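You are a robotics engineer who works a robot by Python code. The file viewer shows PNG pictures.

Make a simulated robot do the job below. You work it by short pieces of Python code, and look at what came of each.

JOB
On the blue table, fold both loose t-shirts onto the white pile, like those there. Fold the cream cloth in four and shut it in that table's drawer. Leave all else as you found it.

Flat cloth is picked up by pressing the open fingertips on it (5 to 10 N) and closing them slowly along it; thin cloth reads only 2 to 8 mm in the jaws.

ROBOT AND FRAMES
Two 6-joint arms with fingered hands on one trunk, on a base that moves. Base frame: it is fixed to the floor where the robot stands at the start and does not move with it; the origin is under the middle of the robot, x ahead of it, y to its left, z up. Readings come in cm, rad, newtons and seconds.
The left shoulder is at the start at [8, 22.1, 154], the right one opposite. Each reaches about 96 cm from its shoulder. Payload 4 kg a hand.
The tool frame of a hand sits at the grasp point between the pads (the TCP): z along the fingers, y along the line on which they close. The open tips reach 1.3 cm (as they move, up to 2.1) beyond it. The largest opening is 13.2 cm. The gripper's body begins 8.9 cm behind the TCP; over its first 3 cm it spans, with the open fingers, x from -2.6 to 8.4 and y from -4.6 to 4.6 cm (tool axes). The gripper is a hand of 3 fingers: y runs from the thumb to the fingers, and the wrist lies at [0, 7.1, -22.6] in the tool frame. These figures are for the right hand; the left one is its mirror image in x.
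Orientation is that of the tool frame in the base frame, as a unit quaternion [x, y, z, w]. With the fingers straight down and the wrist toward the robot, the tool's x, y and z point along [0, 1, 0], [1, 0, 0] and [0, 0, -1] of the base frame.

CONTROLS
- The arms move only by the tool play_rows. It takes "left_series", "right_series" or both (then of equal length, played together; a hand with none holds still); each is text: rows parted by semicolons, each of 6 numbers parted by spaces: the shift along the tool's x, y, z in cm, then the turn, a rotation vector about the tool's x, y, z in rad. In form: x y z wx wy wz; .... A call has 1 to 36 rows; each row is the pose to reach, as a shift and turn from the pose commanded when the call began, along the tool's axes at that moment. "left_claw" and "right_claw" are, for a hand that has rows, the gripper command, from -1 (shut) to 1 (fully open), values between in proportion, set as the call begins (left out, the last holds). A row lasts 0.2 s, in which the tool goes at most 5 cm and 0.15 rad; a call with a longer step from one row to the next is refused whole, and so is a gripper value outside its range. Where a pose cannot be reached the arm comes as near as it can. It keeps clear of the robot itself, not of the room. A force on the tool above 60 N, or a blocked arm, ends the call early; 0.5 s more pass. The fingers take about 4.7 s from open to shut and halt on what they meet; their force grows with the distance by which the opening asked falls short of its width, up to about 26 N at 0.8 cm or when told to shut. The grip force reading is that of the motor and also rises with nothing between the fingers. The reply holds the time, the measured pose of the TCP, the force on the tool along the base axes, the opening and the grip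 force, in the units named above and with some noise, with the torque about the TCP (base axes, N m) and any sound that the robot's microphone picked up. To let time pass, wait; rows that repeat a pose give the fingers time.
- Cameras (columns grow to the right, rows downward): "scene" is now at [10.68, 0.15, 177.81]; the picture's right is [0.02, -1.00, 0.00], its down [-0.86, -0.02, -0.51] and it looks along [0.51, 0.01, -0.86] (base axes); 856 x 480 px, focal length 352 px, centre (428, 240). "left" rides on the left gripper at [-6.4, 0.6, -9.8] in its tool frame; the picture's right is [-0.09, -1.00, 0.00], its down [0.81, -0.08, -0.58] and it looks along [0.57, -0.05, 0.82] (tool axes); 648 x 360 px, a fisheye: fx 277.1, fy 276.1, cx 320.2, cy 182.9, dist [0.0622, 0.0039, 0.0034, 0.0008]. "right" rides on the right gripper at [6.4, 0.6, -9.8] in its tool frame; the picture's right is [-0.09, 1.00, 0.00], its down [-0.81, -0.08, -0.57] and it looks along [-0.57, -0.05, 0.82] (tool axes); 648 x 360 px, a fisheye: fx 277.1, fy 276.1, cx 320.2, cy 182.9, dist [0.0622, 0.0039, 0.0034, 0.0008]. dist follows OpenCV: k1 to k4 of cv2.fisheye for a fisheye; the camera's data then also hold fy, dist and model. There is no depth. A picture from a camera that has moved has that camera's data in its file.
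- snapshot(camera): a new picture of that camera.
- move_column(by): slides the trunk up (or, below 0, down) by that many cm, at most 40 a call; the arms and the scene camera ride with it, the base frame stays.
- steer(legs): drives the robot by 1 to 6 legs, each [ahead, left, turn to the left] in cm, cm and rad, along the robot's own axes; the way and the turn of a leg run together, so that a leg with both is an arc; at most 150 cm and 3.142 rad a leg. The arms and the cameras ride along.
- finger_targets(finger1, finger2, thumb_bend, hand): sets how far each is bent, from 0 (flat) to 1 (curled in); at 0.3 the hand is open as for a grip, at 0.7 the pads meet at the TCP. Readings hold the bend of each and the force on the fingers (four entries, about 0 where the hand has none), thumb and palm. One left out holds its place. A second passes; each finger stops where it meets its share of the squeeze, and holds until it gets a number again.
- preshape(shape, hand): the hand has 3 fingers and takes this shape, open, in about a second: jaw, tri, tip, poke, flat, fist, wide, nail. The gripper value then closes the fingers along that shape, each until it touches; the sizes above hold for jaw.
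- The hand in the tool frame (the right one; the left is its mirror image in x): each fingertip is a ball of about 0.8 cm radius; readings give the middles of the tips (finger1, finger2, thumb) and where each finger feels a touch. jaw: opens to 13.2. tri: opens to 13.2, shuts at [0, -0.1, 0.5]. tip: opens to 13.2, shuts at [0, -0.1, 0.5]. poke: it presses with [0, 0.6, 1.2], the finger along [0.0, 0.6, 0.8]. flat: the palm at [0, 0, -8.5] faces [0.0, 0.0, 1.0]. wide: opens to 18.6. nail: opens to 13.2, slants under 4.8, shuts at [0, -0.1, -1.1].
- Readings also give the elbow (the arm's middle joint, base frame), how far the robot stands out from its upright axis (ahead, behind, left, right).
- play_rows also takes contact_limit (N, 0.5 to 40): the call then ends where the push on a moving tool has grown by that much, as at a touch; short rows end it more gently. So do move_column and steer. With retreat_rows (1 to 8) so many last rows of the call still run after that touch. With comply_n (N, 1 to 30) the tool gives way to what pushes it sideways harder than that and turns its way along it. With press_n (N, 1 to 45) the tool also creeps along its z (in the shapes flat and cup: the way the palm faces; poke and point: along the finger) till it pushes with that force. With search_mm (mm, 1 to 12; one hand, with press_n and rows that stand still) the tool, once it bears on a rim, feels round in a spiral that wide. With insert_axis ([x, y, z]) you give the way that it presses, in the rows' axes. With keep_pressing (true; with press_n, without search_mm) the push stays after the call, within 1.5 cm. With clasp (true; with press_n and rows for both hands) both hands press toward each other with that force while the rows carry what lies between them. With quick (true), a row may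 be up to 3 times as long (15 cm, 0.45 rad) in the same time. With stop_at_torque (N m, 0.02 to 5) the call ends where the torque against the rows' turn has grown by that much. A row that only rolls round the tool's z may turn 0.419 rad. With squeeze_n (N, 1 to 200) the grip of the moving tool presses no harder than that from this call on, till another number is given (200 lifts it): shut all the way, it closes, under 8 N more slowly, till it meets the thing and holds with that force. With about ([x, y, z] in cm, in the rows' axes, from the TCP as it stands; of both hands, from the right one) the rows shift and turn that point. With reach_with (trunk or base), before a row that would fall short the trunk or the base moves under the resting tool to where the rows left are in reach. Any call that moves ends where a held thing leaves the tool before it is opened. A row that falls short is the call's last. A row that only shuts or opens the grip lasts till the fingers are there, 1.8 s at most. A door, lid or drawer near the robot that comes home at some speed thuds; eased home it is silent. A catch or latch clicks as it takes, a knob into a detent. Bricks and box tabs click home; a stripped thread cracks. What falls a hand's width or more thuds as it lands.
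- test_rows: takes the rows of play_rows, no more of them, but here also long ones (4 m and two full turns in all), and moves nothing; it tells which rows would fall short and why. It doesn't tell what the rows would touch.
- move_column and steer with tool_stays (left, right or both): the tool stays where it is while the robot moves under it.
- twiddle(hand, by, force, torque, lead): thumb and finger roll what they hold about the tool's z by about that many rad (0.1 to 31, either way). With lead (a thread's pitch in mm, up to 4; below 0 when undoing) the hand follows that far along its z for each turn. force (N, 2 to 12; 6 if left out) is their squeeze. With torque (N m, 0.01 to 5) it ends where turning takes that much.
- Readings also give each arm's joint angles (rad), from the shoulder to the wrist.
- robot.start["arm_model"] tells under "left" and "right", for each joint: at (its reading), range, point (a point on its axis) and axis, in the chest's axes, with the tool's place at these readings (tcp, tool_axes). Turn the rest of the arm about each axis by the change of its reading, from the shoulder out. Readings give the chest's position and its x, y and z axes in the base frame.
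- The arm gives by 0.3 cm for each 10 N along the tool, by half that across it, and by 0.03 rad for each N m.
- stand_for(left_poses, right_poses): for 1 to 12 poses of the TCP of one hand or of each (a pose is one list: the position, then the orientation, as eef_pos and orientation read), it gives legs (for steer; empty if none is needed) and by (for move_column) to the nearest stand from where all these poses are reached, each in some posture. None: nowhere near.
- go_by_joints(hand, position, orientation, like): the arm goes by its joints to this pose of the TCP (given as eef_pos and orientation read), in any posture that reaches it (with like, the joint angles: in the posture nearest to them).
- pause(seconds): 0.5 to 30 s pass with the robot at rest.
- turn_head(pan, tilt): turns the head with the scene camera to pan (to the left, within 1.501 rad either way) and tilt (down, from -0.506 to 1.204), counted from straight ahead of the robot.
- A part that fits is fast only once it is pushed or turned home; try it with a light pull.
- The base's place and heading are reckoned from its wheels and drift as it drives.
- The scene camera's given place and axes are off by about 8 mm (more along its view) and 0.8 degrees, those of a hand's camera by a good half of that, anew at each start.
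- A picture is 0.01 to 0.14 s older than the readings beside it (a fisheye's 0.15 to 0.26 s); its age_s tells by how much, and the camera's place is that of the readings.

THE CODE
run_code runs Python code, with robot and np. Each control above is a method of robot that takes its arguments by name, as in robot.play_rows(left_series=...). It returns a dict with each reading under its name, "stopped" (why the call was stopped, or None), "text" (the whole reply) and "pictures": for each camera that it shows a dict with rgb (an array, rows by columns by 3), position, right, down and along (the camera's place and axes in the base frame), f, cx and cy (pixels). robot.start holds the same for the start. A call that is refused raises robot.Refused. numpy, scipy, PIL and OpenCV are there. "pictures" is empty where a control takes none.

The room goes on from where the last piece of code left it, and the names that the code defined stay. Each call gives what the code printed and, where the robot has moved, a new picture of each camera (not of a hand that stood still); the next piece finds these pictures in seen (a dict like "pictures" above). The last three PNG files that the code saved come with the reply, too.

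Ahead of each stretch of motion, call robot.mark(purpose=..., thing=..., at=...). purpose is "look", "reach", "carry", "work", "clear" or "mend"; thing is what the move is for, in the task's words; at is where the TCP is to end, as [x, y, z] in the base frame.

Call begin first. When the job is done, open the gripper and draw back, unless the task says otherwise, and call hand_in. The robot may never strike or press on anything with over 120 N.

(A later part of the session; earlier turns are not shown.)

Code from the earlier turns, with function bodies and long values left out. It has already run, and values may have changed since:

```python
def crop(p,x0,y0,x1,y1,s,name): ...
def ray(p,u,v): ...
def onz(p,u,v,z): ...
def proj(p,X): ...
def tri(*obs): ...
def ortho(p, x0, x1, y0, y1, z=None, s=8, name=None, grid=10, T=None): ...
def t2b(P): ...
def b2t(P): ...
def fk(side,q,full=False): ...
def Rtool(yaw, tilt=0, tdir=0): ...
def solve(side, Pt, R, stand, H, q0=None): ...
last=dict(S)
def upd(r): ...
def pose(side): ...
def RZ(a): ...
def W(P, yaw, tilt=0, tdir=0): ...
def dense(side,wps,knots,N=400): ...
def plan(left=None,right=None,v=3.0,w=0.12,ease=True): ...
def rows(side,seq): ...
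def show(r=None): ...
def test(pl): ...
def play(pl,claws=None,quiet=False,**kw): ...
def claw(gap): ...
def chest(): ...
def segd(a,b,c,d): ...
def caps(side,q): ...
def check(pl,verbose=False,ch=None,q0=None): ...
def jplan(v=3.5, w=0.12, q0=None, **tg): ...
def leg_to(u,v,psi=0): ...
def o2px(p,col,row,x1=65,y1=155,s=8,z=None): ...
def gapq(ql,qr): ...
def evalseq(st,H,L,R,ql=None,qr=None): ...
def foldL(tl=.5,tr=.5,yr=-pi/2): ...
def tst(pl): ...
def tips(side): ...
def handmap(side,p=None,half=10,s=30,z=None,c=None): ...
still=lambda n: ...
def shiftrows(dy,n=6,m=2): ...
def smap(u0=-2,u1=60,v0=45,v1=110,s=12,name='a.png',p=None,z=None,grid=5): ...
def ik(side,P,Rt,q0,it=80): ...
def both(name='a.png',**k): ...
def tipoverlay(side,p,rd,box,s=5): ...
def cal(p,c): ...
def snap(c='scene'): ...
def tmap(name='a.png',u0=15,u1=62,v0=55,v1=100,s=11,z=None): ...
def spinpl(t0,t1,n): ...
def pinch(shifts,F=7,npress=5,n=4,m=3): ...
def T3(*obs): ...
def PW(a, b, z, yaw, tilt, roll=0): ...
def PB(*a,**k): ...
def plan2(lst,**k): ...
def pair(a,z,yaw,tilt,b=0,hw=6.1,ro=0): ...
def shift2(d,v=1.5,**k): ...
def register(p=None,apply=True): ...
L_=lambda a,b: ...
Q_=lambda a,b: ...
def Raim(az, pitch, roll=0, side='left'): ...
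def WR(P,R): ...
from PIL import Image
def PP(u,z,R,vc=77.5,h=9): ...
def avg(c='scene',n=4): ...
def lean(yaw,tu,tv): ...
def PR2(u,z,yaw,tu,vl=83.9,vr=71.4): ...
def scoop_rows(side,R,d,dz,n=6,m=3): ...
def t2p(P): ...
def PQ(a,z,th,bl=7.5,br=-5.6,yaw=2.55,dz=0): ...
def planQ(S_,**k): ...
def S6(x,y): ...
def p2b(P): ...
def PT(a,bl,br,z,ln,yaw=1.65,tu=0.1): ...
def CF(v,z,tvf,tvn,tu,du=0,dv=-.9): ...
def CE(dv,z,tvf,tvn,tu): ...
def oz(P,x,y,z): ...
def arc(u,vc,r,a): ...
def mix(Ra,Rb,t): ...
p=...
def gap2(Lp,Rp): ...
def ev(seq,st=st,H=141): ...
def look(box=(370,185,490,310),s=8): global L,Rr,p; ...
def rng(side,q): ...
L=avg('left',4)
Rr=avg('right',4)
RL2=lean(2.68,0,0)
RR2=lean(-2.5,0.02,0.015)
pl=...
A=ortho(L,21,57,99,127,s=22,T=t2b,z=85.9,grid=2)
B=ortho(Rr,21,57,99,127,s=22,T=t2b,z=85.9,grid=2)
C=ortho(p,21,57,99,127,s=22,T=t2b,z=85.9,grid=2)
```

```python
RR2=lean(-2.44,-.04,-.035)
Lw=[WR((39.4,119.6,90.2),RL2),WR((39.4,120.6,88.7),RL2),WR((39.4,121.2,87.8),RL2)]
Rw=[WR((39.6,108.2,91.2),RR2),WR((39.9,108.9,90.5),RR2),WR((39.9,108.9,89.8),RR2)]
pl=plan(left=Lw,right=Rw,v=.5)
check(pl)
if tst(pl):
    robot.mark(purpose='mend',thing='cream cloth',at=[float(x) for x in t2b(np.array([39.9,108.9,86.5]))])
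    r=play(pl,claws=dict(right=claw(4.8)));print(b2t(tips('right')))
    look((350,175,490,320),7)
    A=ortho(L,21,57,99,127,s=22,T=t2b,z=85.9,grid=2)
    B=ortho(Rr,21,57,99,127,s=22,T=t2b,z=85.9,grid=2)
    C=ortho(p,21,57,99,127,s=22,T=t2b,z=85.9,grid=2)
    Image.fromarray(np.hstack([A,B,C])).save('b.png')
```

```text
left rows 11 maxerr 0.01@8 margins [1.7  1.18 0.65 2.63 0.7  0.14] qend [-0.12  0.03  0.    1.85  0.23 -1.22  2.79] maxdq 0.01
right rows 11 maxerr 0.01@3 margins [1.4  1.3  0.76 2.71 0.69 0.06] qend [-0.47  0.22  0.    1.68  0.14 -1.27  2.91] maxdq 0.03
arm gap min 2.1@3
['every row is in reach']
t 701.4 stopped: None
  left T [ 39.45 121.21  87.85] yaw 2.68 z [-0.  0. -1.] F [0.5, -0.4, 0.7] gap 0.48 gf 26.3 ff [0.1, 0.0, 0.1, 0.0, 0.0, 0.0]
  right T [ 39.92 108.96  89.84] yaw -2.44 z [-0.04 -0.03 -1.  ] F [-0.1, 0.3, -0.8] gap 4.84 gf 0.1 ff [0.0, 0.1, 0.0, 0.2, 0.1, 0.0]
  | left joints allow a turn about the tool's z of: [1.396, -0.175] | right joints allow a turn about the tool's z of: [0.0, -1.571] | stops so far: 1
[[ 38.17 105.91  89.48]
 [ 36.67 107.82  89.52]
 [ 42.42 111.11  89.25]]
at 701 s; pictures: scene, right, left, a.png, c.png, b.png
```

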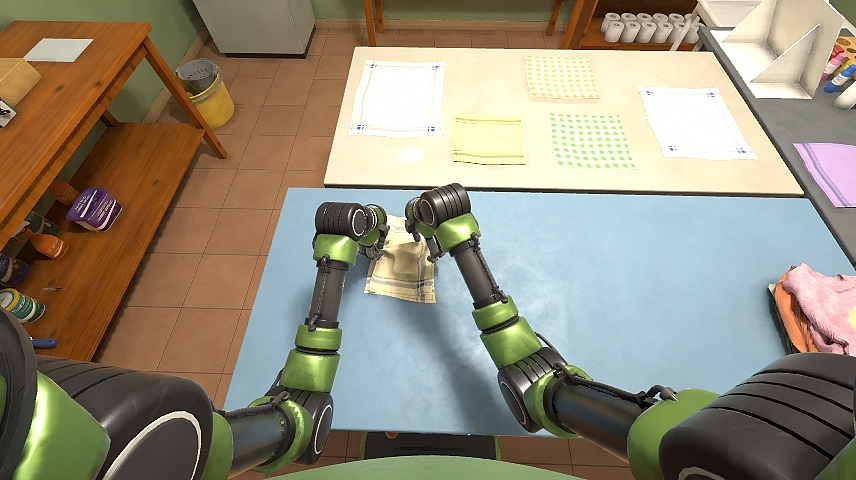

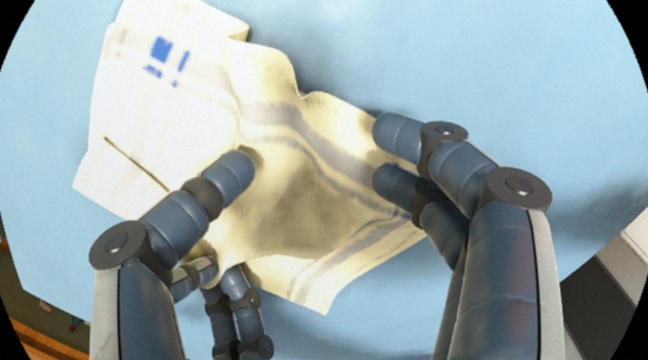

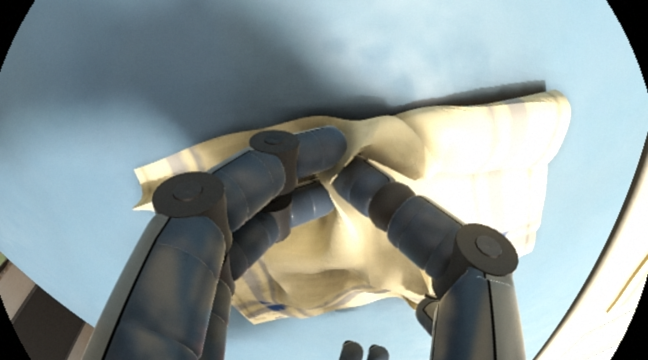

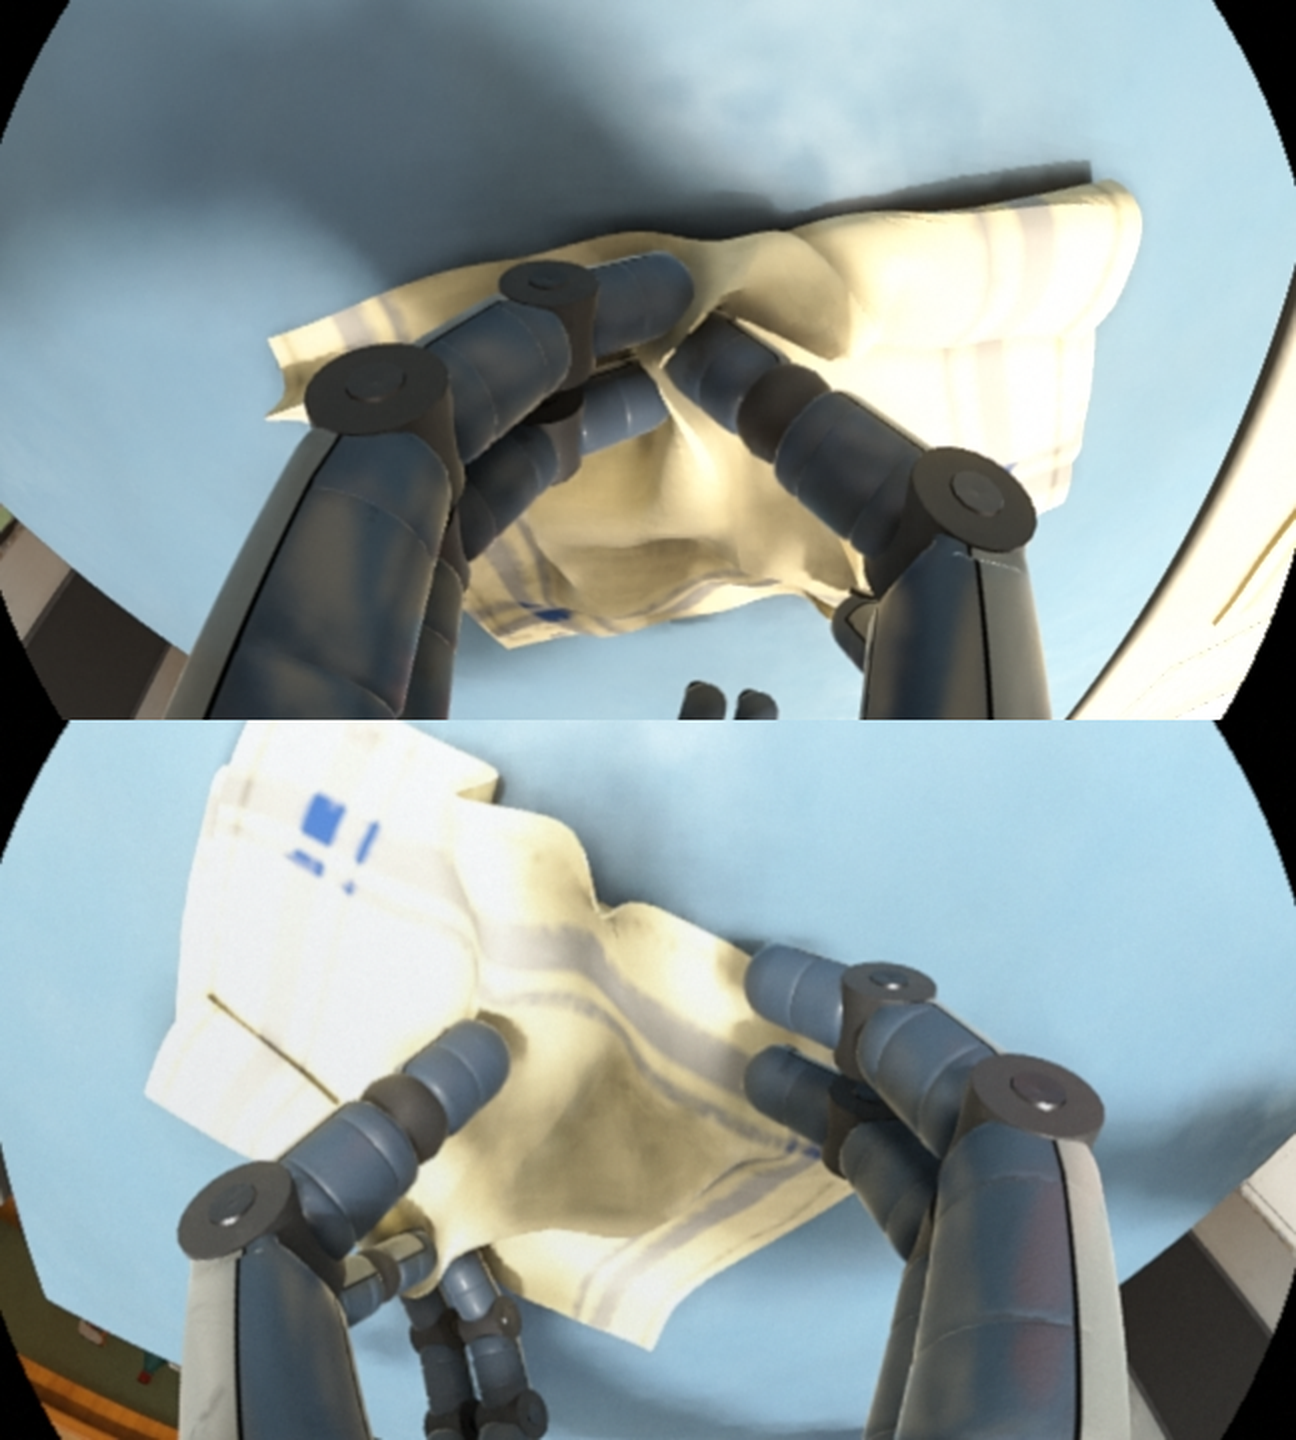

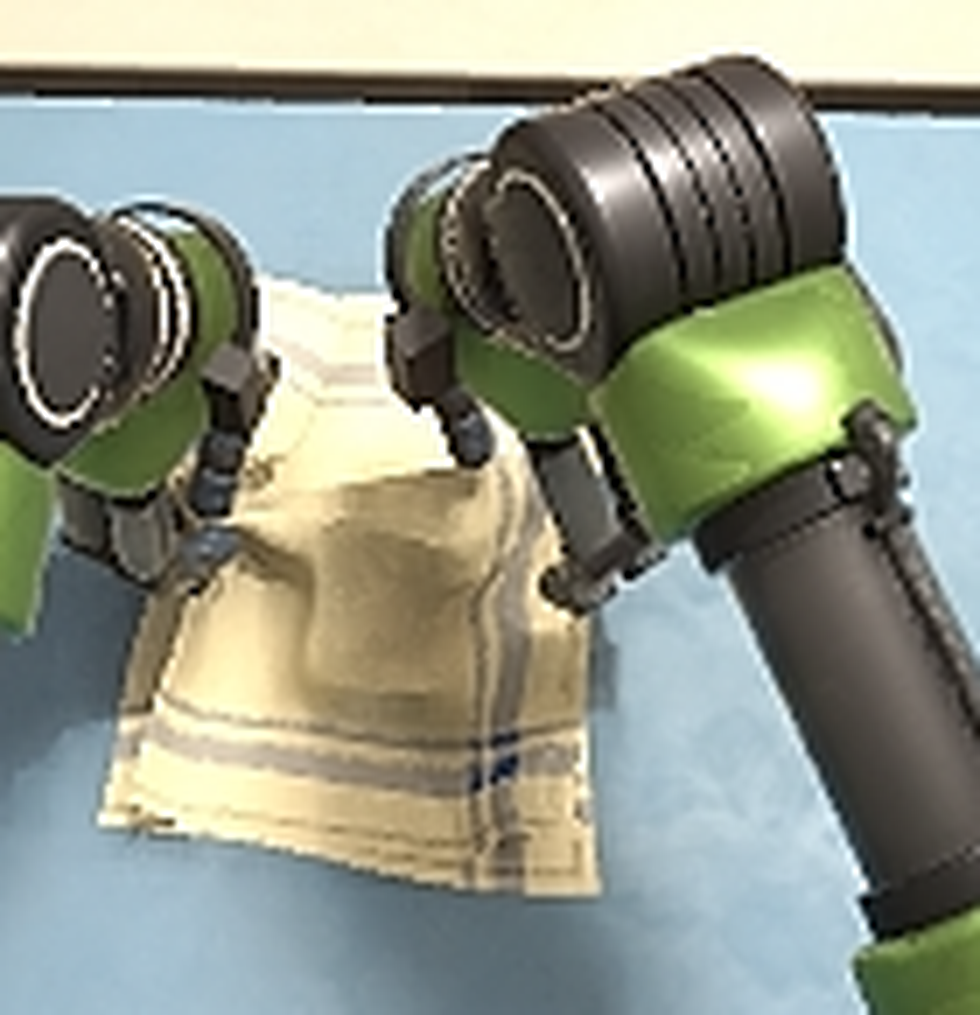

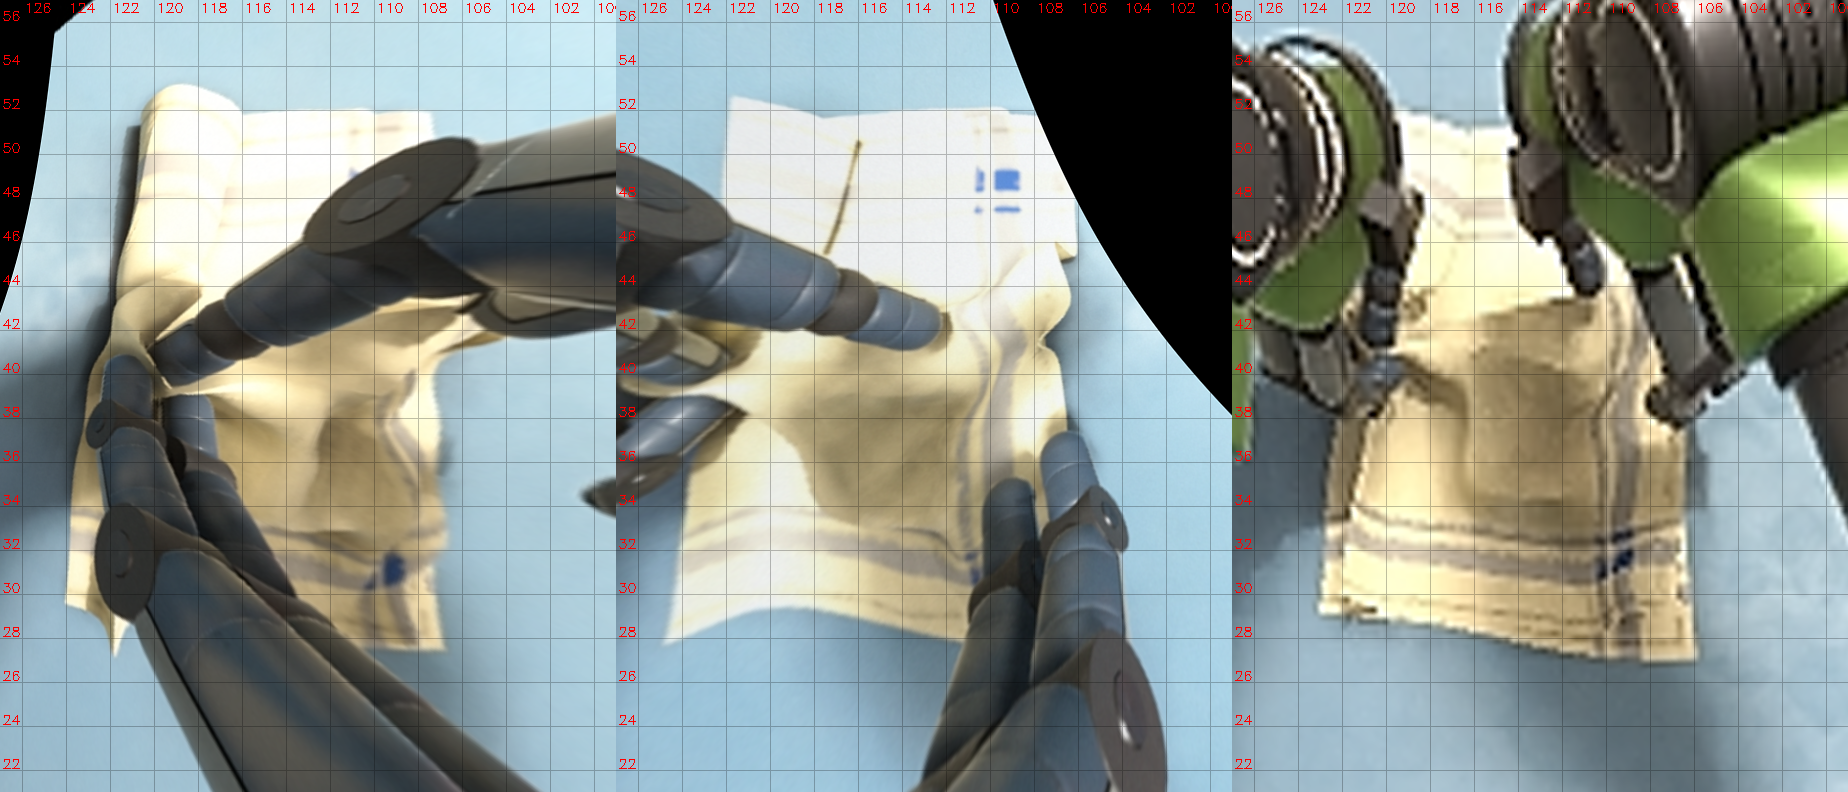

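```python
RR2=lean(-2.44,-.03,-.025)
pl=plan(right=[WR((40.2,109.3,87.2),RR2)],v=1.0)
check(pl)
r=play(pl,quiet=True);print(b2t(tips('right')))
r=pinch(dict(right=0),F=8,npress=6,n=7,m=3)
print(b2t(tips('right')))
pl=plan(left=[WR((39.5,121.2,88),RL2),WR((39.7,121.2,92),RL2)],right=[WR((40.1,109.3,88),RR2),WR((39.9,109.2,92),RR2)],v=1.0)
r=play(pl)
look((350,175,490,320),7)
```

```text
right rows 5 maxerr 0.01@2 margins [1.4  1.36 0.89 2.71 0.75 0.09] qend [-0.47  0.21  0.    1.62  0.15 -1.18  2.9 ] maxdq 0.03
arm gap min 2.8@4
[[ 38.49 106.2   86.8 ]
 [ 36.98 108.11  86.82]
 [ 42.73 111.4   86.63]]
pressed [('right', 86.56, [-0.4, -0.4, 7.7])]
t 708.9 stopped: None
  left T [ 39.39 121.13  87.91] yaw 2.68 z [ 0.  0. -1.] F [1.1, -3.3, 0.7] gap 0.48 gf 26.2 ff [0.0, 0.1, 0.0, 0.0, 0.0, 0.0]
  right T [ 40.25 109.35  86.33] yaw -2.44 z [-0.02 -0.02 -1.  ] F [-1.3, 0.5, 9.1] gap 0.68 gf 26.0 ff [0.0, 0.1, 0.0, 0.1, 0.0, 0.0]
  | left_mean force: [1.07, -3.31, 0.6] | right_mean force: [-0.65, 1.82, 6.81] | right joints allow a turn about the tool's z of: [0.0, -1.745] | stops so far: 1
[[ 41.25 108.58  86.  ]
 [ 39.62 110.37  86.16]
 [ 41.57 110.4   86.05]]
t 711.2 stopped: None
  left T [ 39.82 121.15  91.91] yaw 2.68 z [ 0. -0. -1.] F [0.4, -4.3, 0.5] gap 0.48 gf 25.7 ff [0.0, 0.0, 0.0, 0.0, 0.0, 0.0]
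  right T [ 39.84 109.24  91.6 ] yaw -2.44 z [-0.03 -0.03 -1.  ] F [-0.6, 3.7, -1.2] gap 0.64 gf 26.1 ff [0.0, 0.1, 0.0, 0.0, 0.0, 0.0]
  | left joints allow a turn about the tool's z of: [1.222, -0.175] | right joints allow a turn about the tool's z of: [0.0, -1.396] | stops so far: 1
at 711 s; pictures: scene, right, left, a.png, c.png
```

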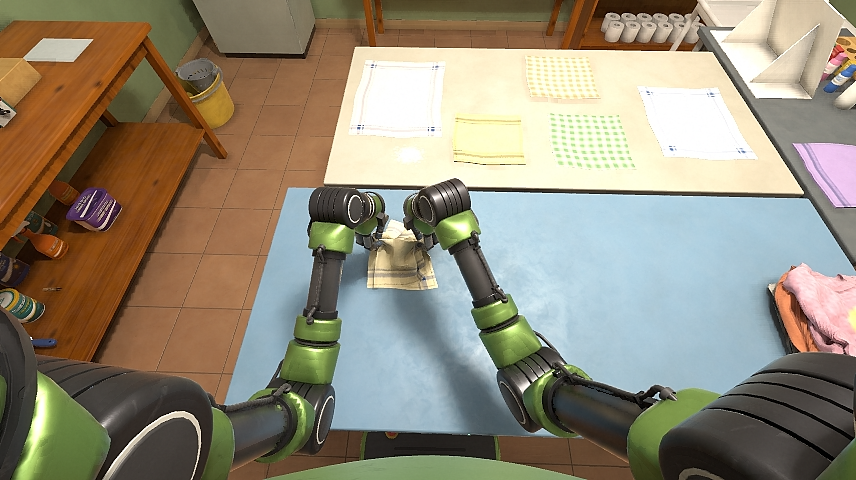

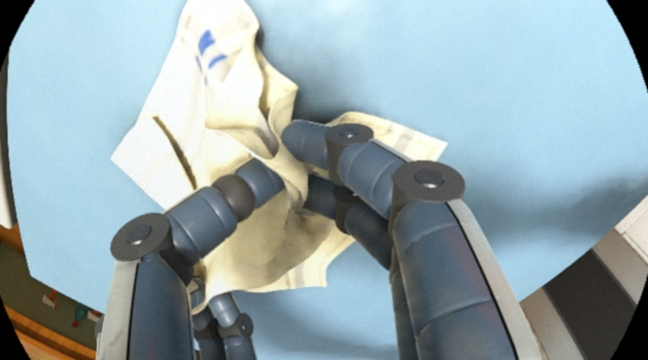

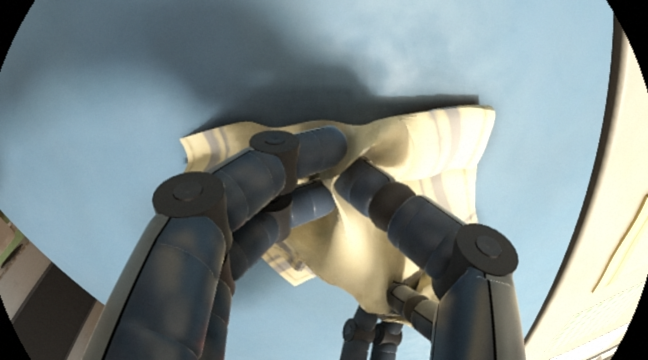

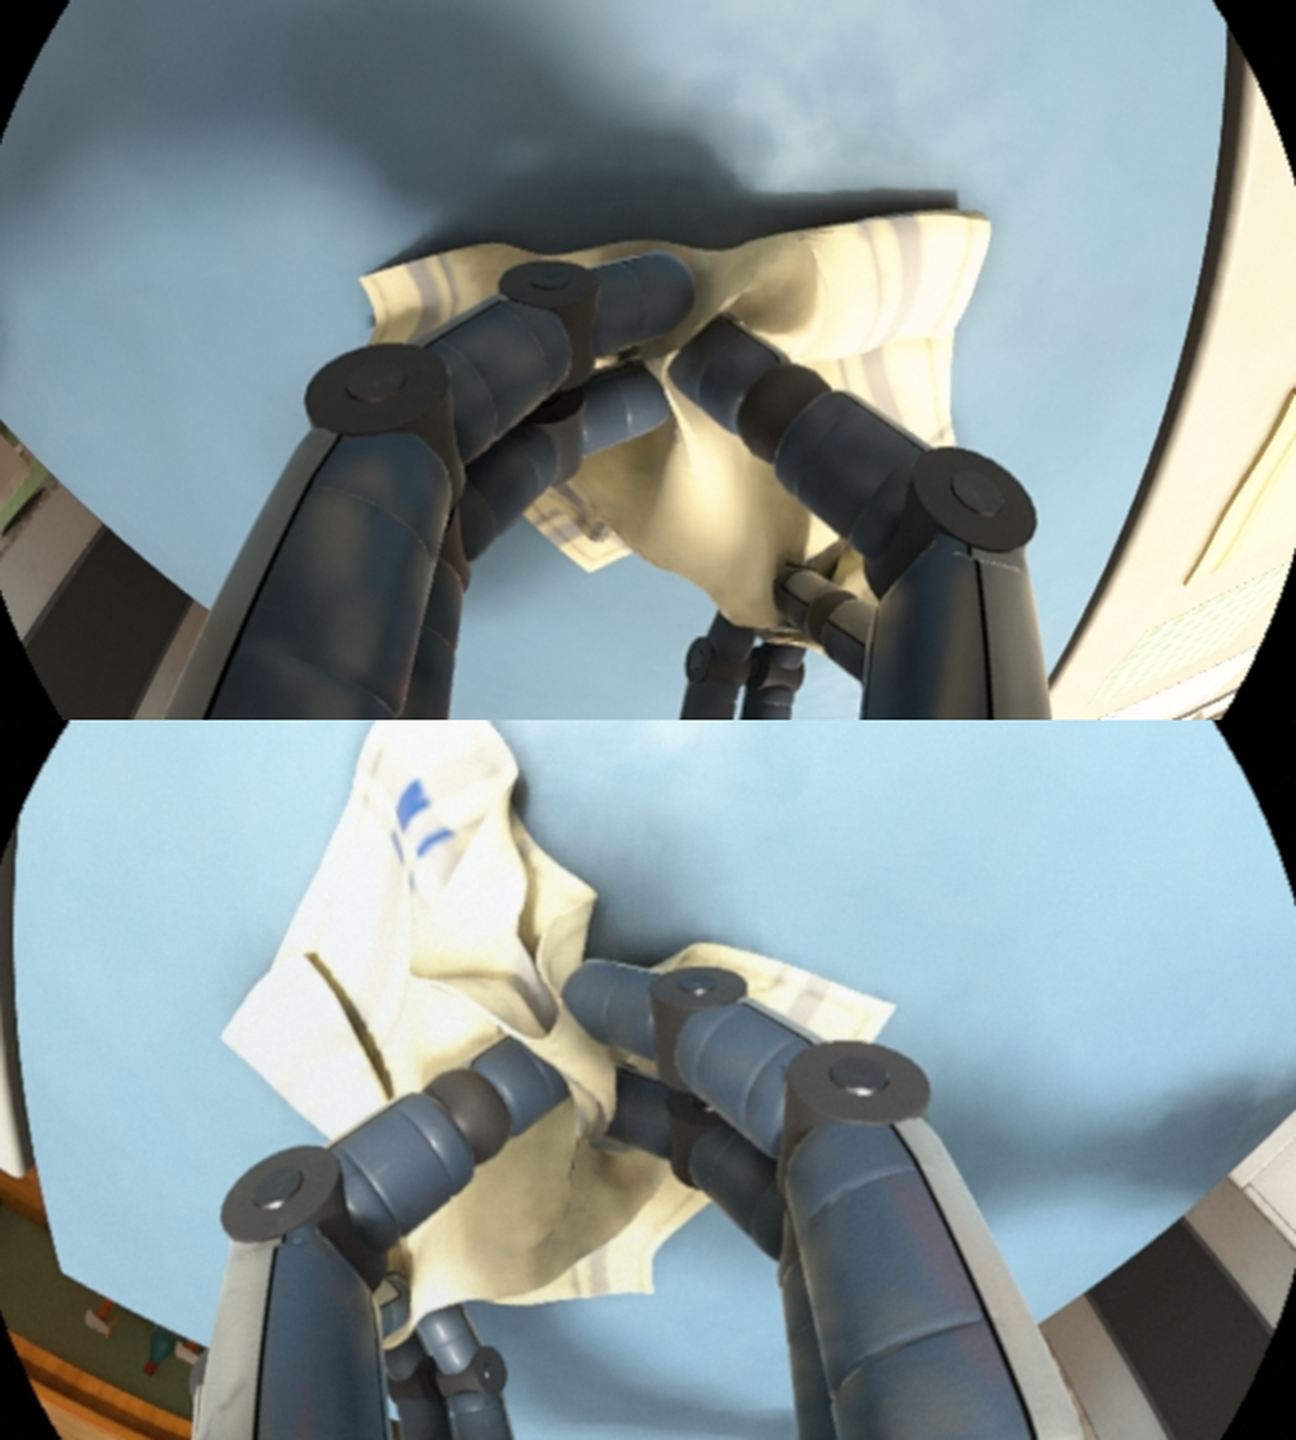

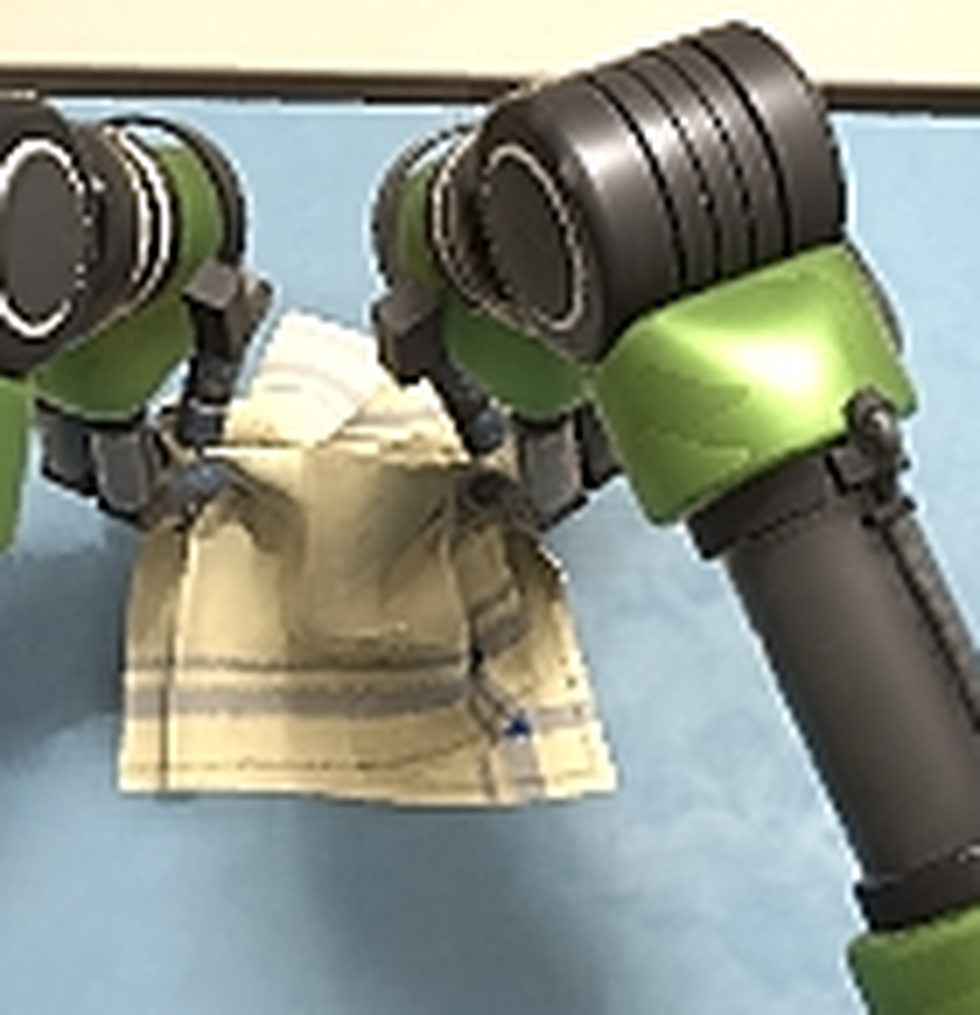

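```python
RL3=lean(2.62,0,-.06);RR3=lean(-2.58,0,.06)
pl=plan(left=[WR((39.7,120.4,94),RL2),WR((40,116.5,100),lean(2.65,0,-.03)),WR((40.5,112.25,104),RL3)],right=[WR((39.9,109.0,94),RR2),WR((40,105.1,100),lean(-2.5,0,.02)),WR((40.5,100.85,104),RR3)],v=2.0)
check(pl)
if tst(pl):
    robot.mark(purpose='work',thing='cream cloth',at=[float(x) for x in pl['left'][-1][0]])
    r=play(pl)
    look((370,150,510,310),7)
```

```text
left rows 10 maxerr 0.08@9 margins [1.58 1.22 0.51 2.64 0.4  0.  ] qend [-0.29  0.27  0.    2.05  0.19 -1.61  3.  ] maxdq 0.05
right rows 10 maxerr 0.02@8 margins [1.4  1.38 0.51 2.63 0.39 0.03] qend [-0.27  0.26  0.    2.06  0.23 -1.62  2.97] maxdq 0.05
arm gap min 2.1@1
['every row is in reach']
t 713.8 stopped: None
  left T [ 40.53 112.23 103.93] yaw 2.63 z [-0.01 -0.05 -1.  ] F [0.4, -0.2, 0.6] gap 0.48 gf 26.7 ff [0.0, 0.0, 0.1, 0.0, 0.1, 0.1]
  right T [ 40.56 100.69 104.06] yaw -2.57 z [-0.    0.05 -1.  ] F [0.4, 0.5, -1.0] gap 0.62 gf 25.9 ff [0.0, 0.1, 0.0, 0.0, 0.1, 0.1]
  | left joints allow a turn about the tool's z of: [1.047, 0.0] | right joints allow a turn about the tool's z of: [0.0, -1.047] | stops so far: 1
at 715 s; pictures: scene, right, left, a.png, c.png
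```

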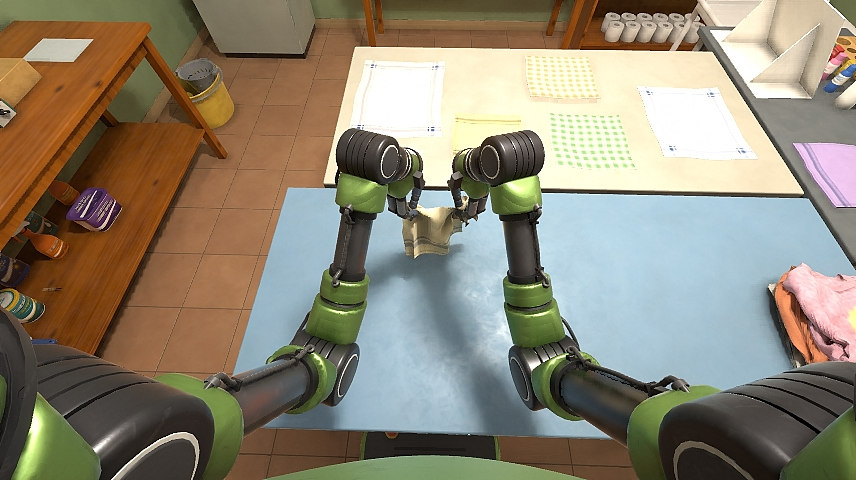

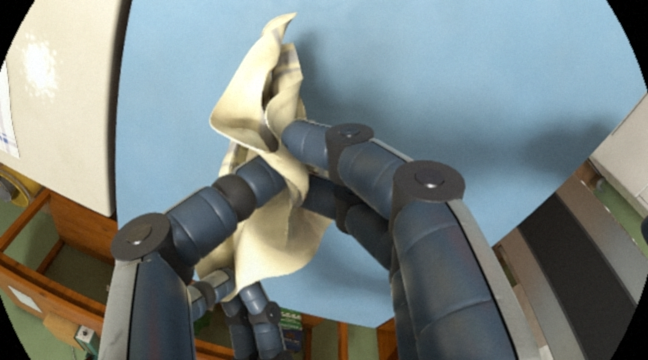

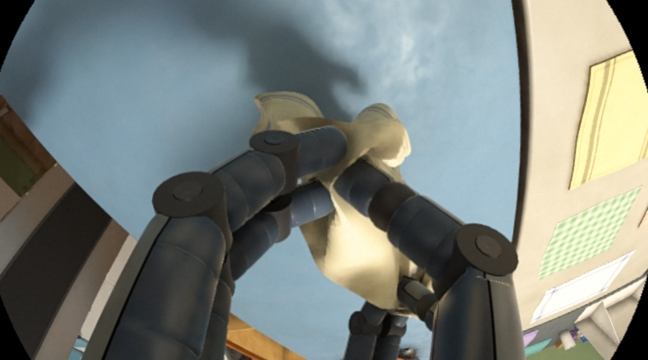

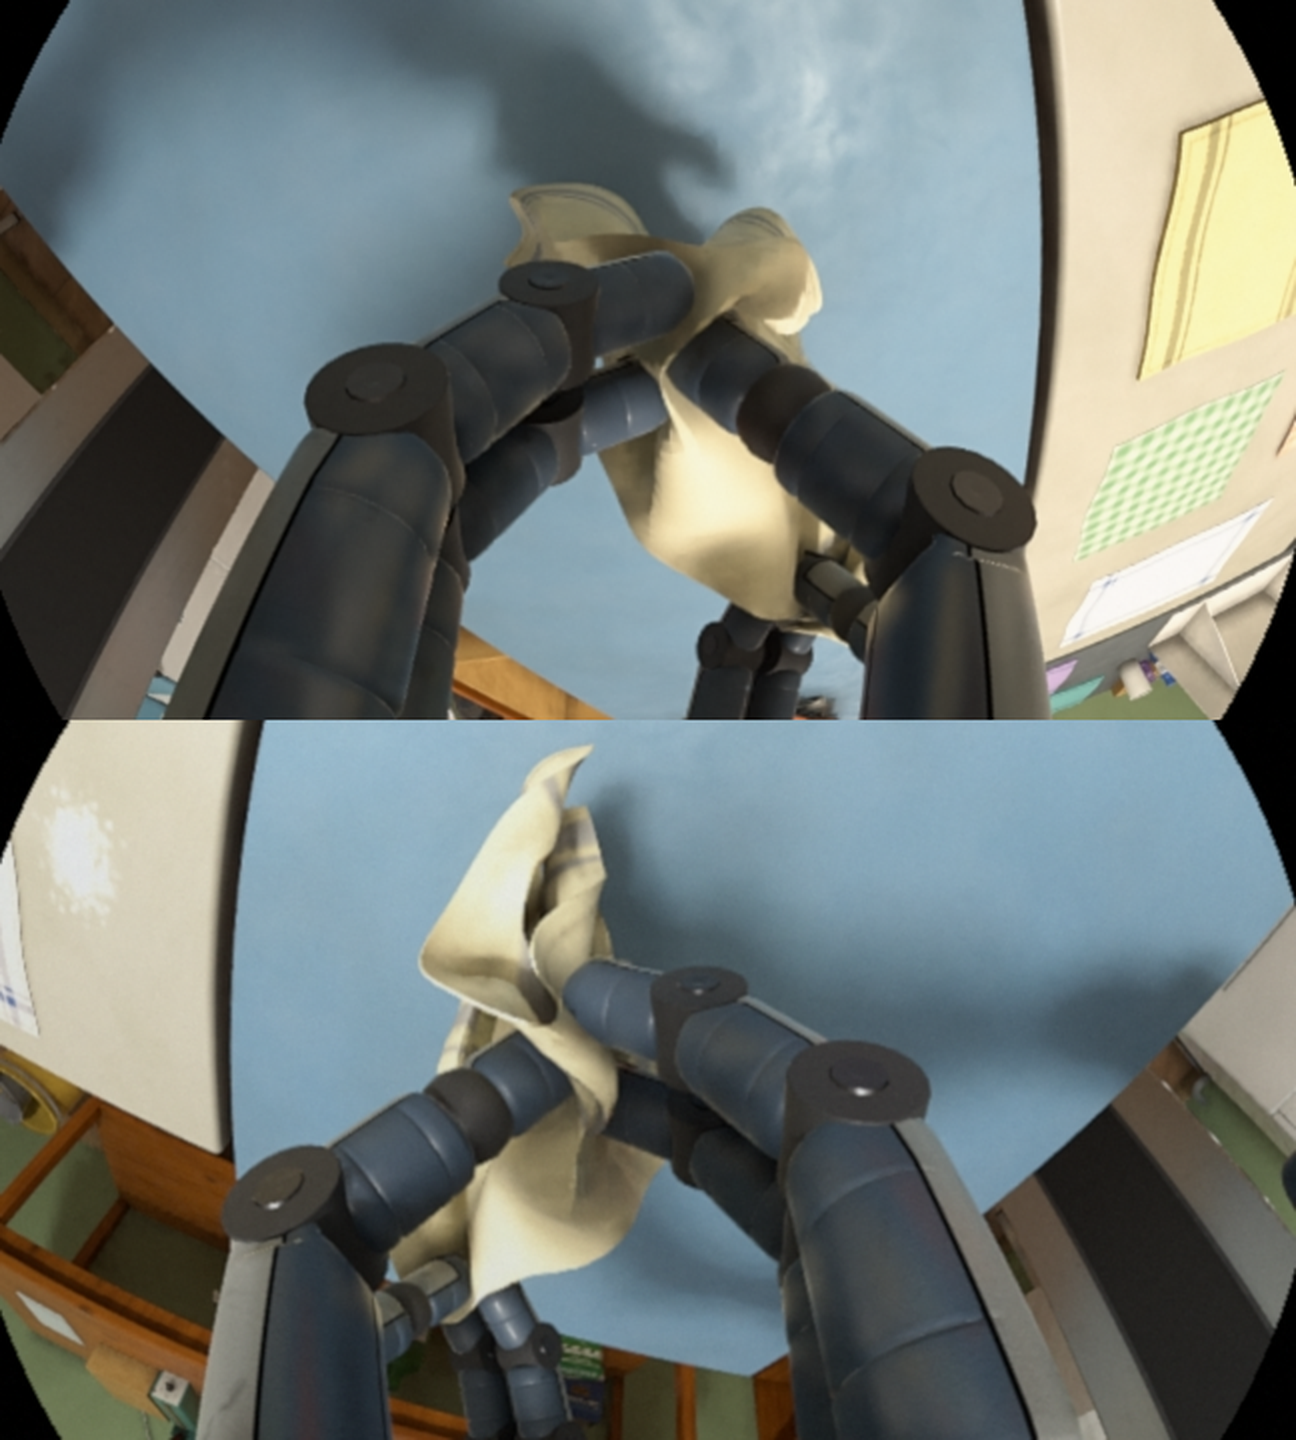

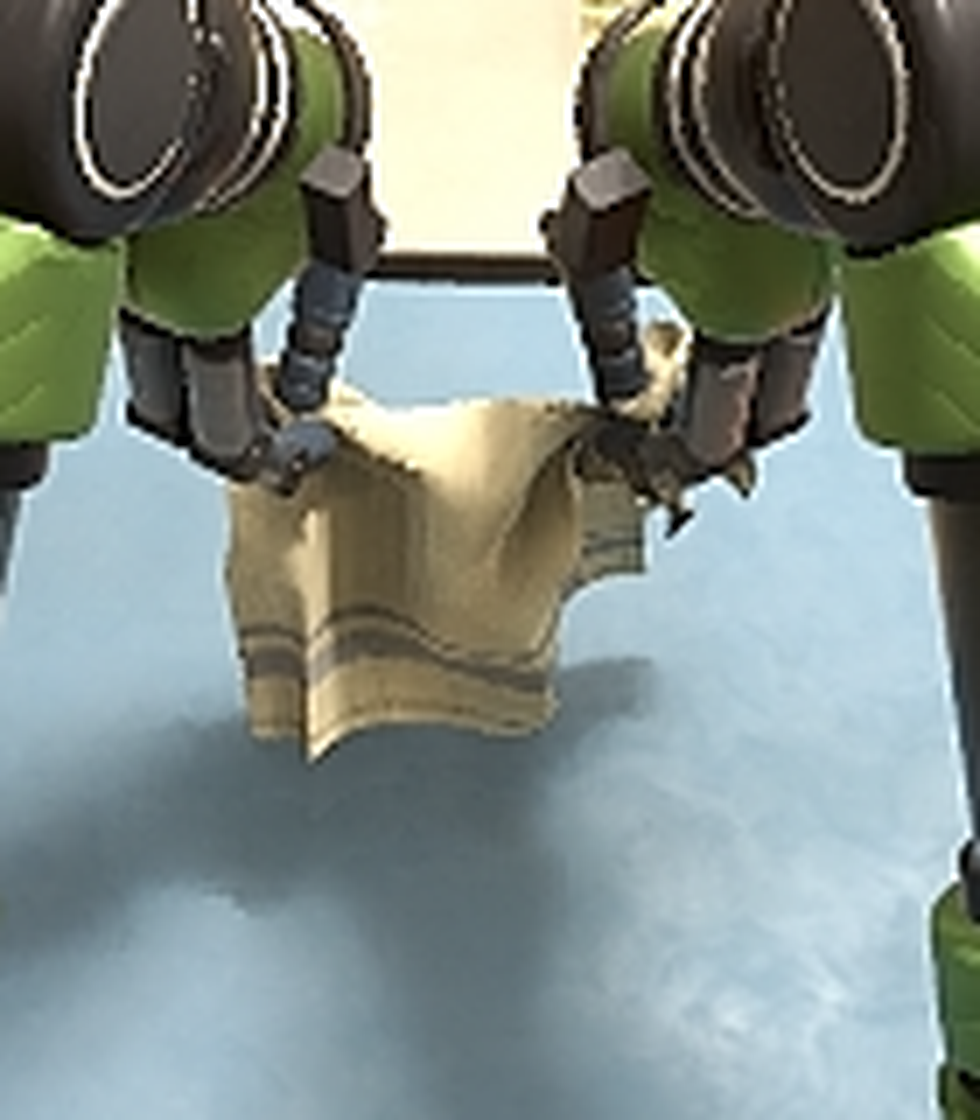

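```python
def SB(u,z,tu,yl=2.58,yr=-2.56,sp=11.5,vc=106.5,tv=.05):
    return (WR((u,vc+sp/2,z),lean(yl,tu,-tv)),WR((u,vc-sp/2,z),lean(yr,tu,tv)))
S_=[SB(45,101.5,0),SB(46,100,0),SB(43,98.3,.05),SB(39.5,96.3,.12),SB(35.5,93,.2),SB(31.5,89.8,.28),SB(28.5,88.2,.33),SB(26.5,88.0,.35)]
pl=planQ(S_,v=1.6)
check(pl);tst(pl)
```

```text
left rows 21 maxerr 3.07@20 margins [1.3  0.71 0.4  2.63 0.4  0.  ] qend [-0.57 -0.44  0.    2.17 -0.14 -0.7   3.  ] maxdq 0.07
right rows 21 maxerr 2.01@20 margins [1.32 0.7  0.39 2.61 0.39 0.  ] qend [-0.55 -0.45  0.    2.17 -0.11 -0.7   3.  ] maxdq 0.07
arm gap min 3.5@15
['left hand would fall short: row 19, 20, 21 (row 19: joint 6 at its end (1 is at the shoulder); short by 0.9 cm and 0.017 rad; the last pose is in reach with the trunk moved by 10.0 cm; with reach_with the robot looks for a place from which the rows are in reach)', 'right hand would fall short: row 19, 20, 21 (row 19: joint 6 at its end (1 is at the shoulder); short by 0.9 cm and 0.017 rad; the last pose is in reach with the trunk moved by 15.0 cm; with reach_with the robot looks for a place from which the rows are in reach)']
at 715 s; pictures: scene
```

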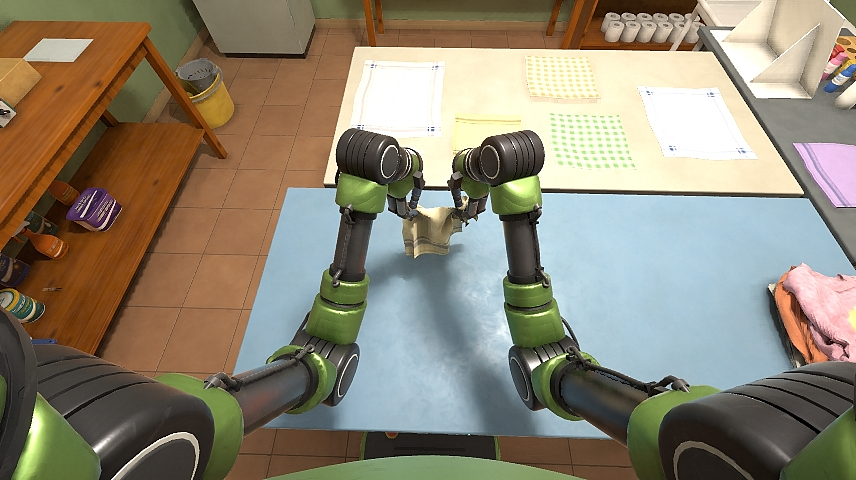

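```python
S_=[SB(49,102,0),SB(52,100,0),SB(49,98.3,.05),SB(45.5,96.3,.12),SB(41.5,93,.2),SB(37.5,89.8,.27,2.56,-2.55),SB(34.5,88.2,.3,2.53,-2.53),SB(32.8,88.0,.3,2.52,-2.52)]
pl=planQ(S_,v=1.6)
check(pl)
if tst(pl):
    robot.mark(purpose='work',thing='cream cloth',at=[float(x) for x in pl['left'][-1][0]])
    r=play(pl)
    look((370,190,510,330),7)
```

```text
left rows 25 maxerr 0.02@0 margins [1.45 0.89 0.51 2.61 0.4  0.  ] qend [-0.42 -0.26  0.    2.05  0.12 -0.82  2.85] maxdq 0.06
right rows 25 maxerr 0.02@0 margins [1.47 0.88 0.51 2.59 0.39 0.05] qend [-0.4  -0.27  0.    2.06  0.12 -0.82  2.84] maxdq 0.06
arm gap min 3.5@21
['every row is in reach']
t 720.1 stopped: None
  left T [ 32.87 112.22  88.  ] yaw 2.50 z [ 0.3  -0.05 -0.95] F [0.4, -1.2, 0.6] gap 0.48 gf 26.3 ff [0.0, 0.1, 0.0, 0.1, 0.1, 0.0]
  right T [ 32.75 100.97  88.01] yaw -2.51 z [ 0.29  0.05 -0.96] F [-0.6, -1.4, -0.3] gap 0.62 gf 26.1 ff [0.0, 0.0, 0.0, 0.0, 0.0, 0.0]
  | left joints allow a turn about the tool's z of: [1.92, 0.0] | right joints allow a turn about the tool's z of: [0.0, -1.92] | stops so far: 1
at 720 s; pictures: scene, right, left, a.png, c.png
```

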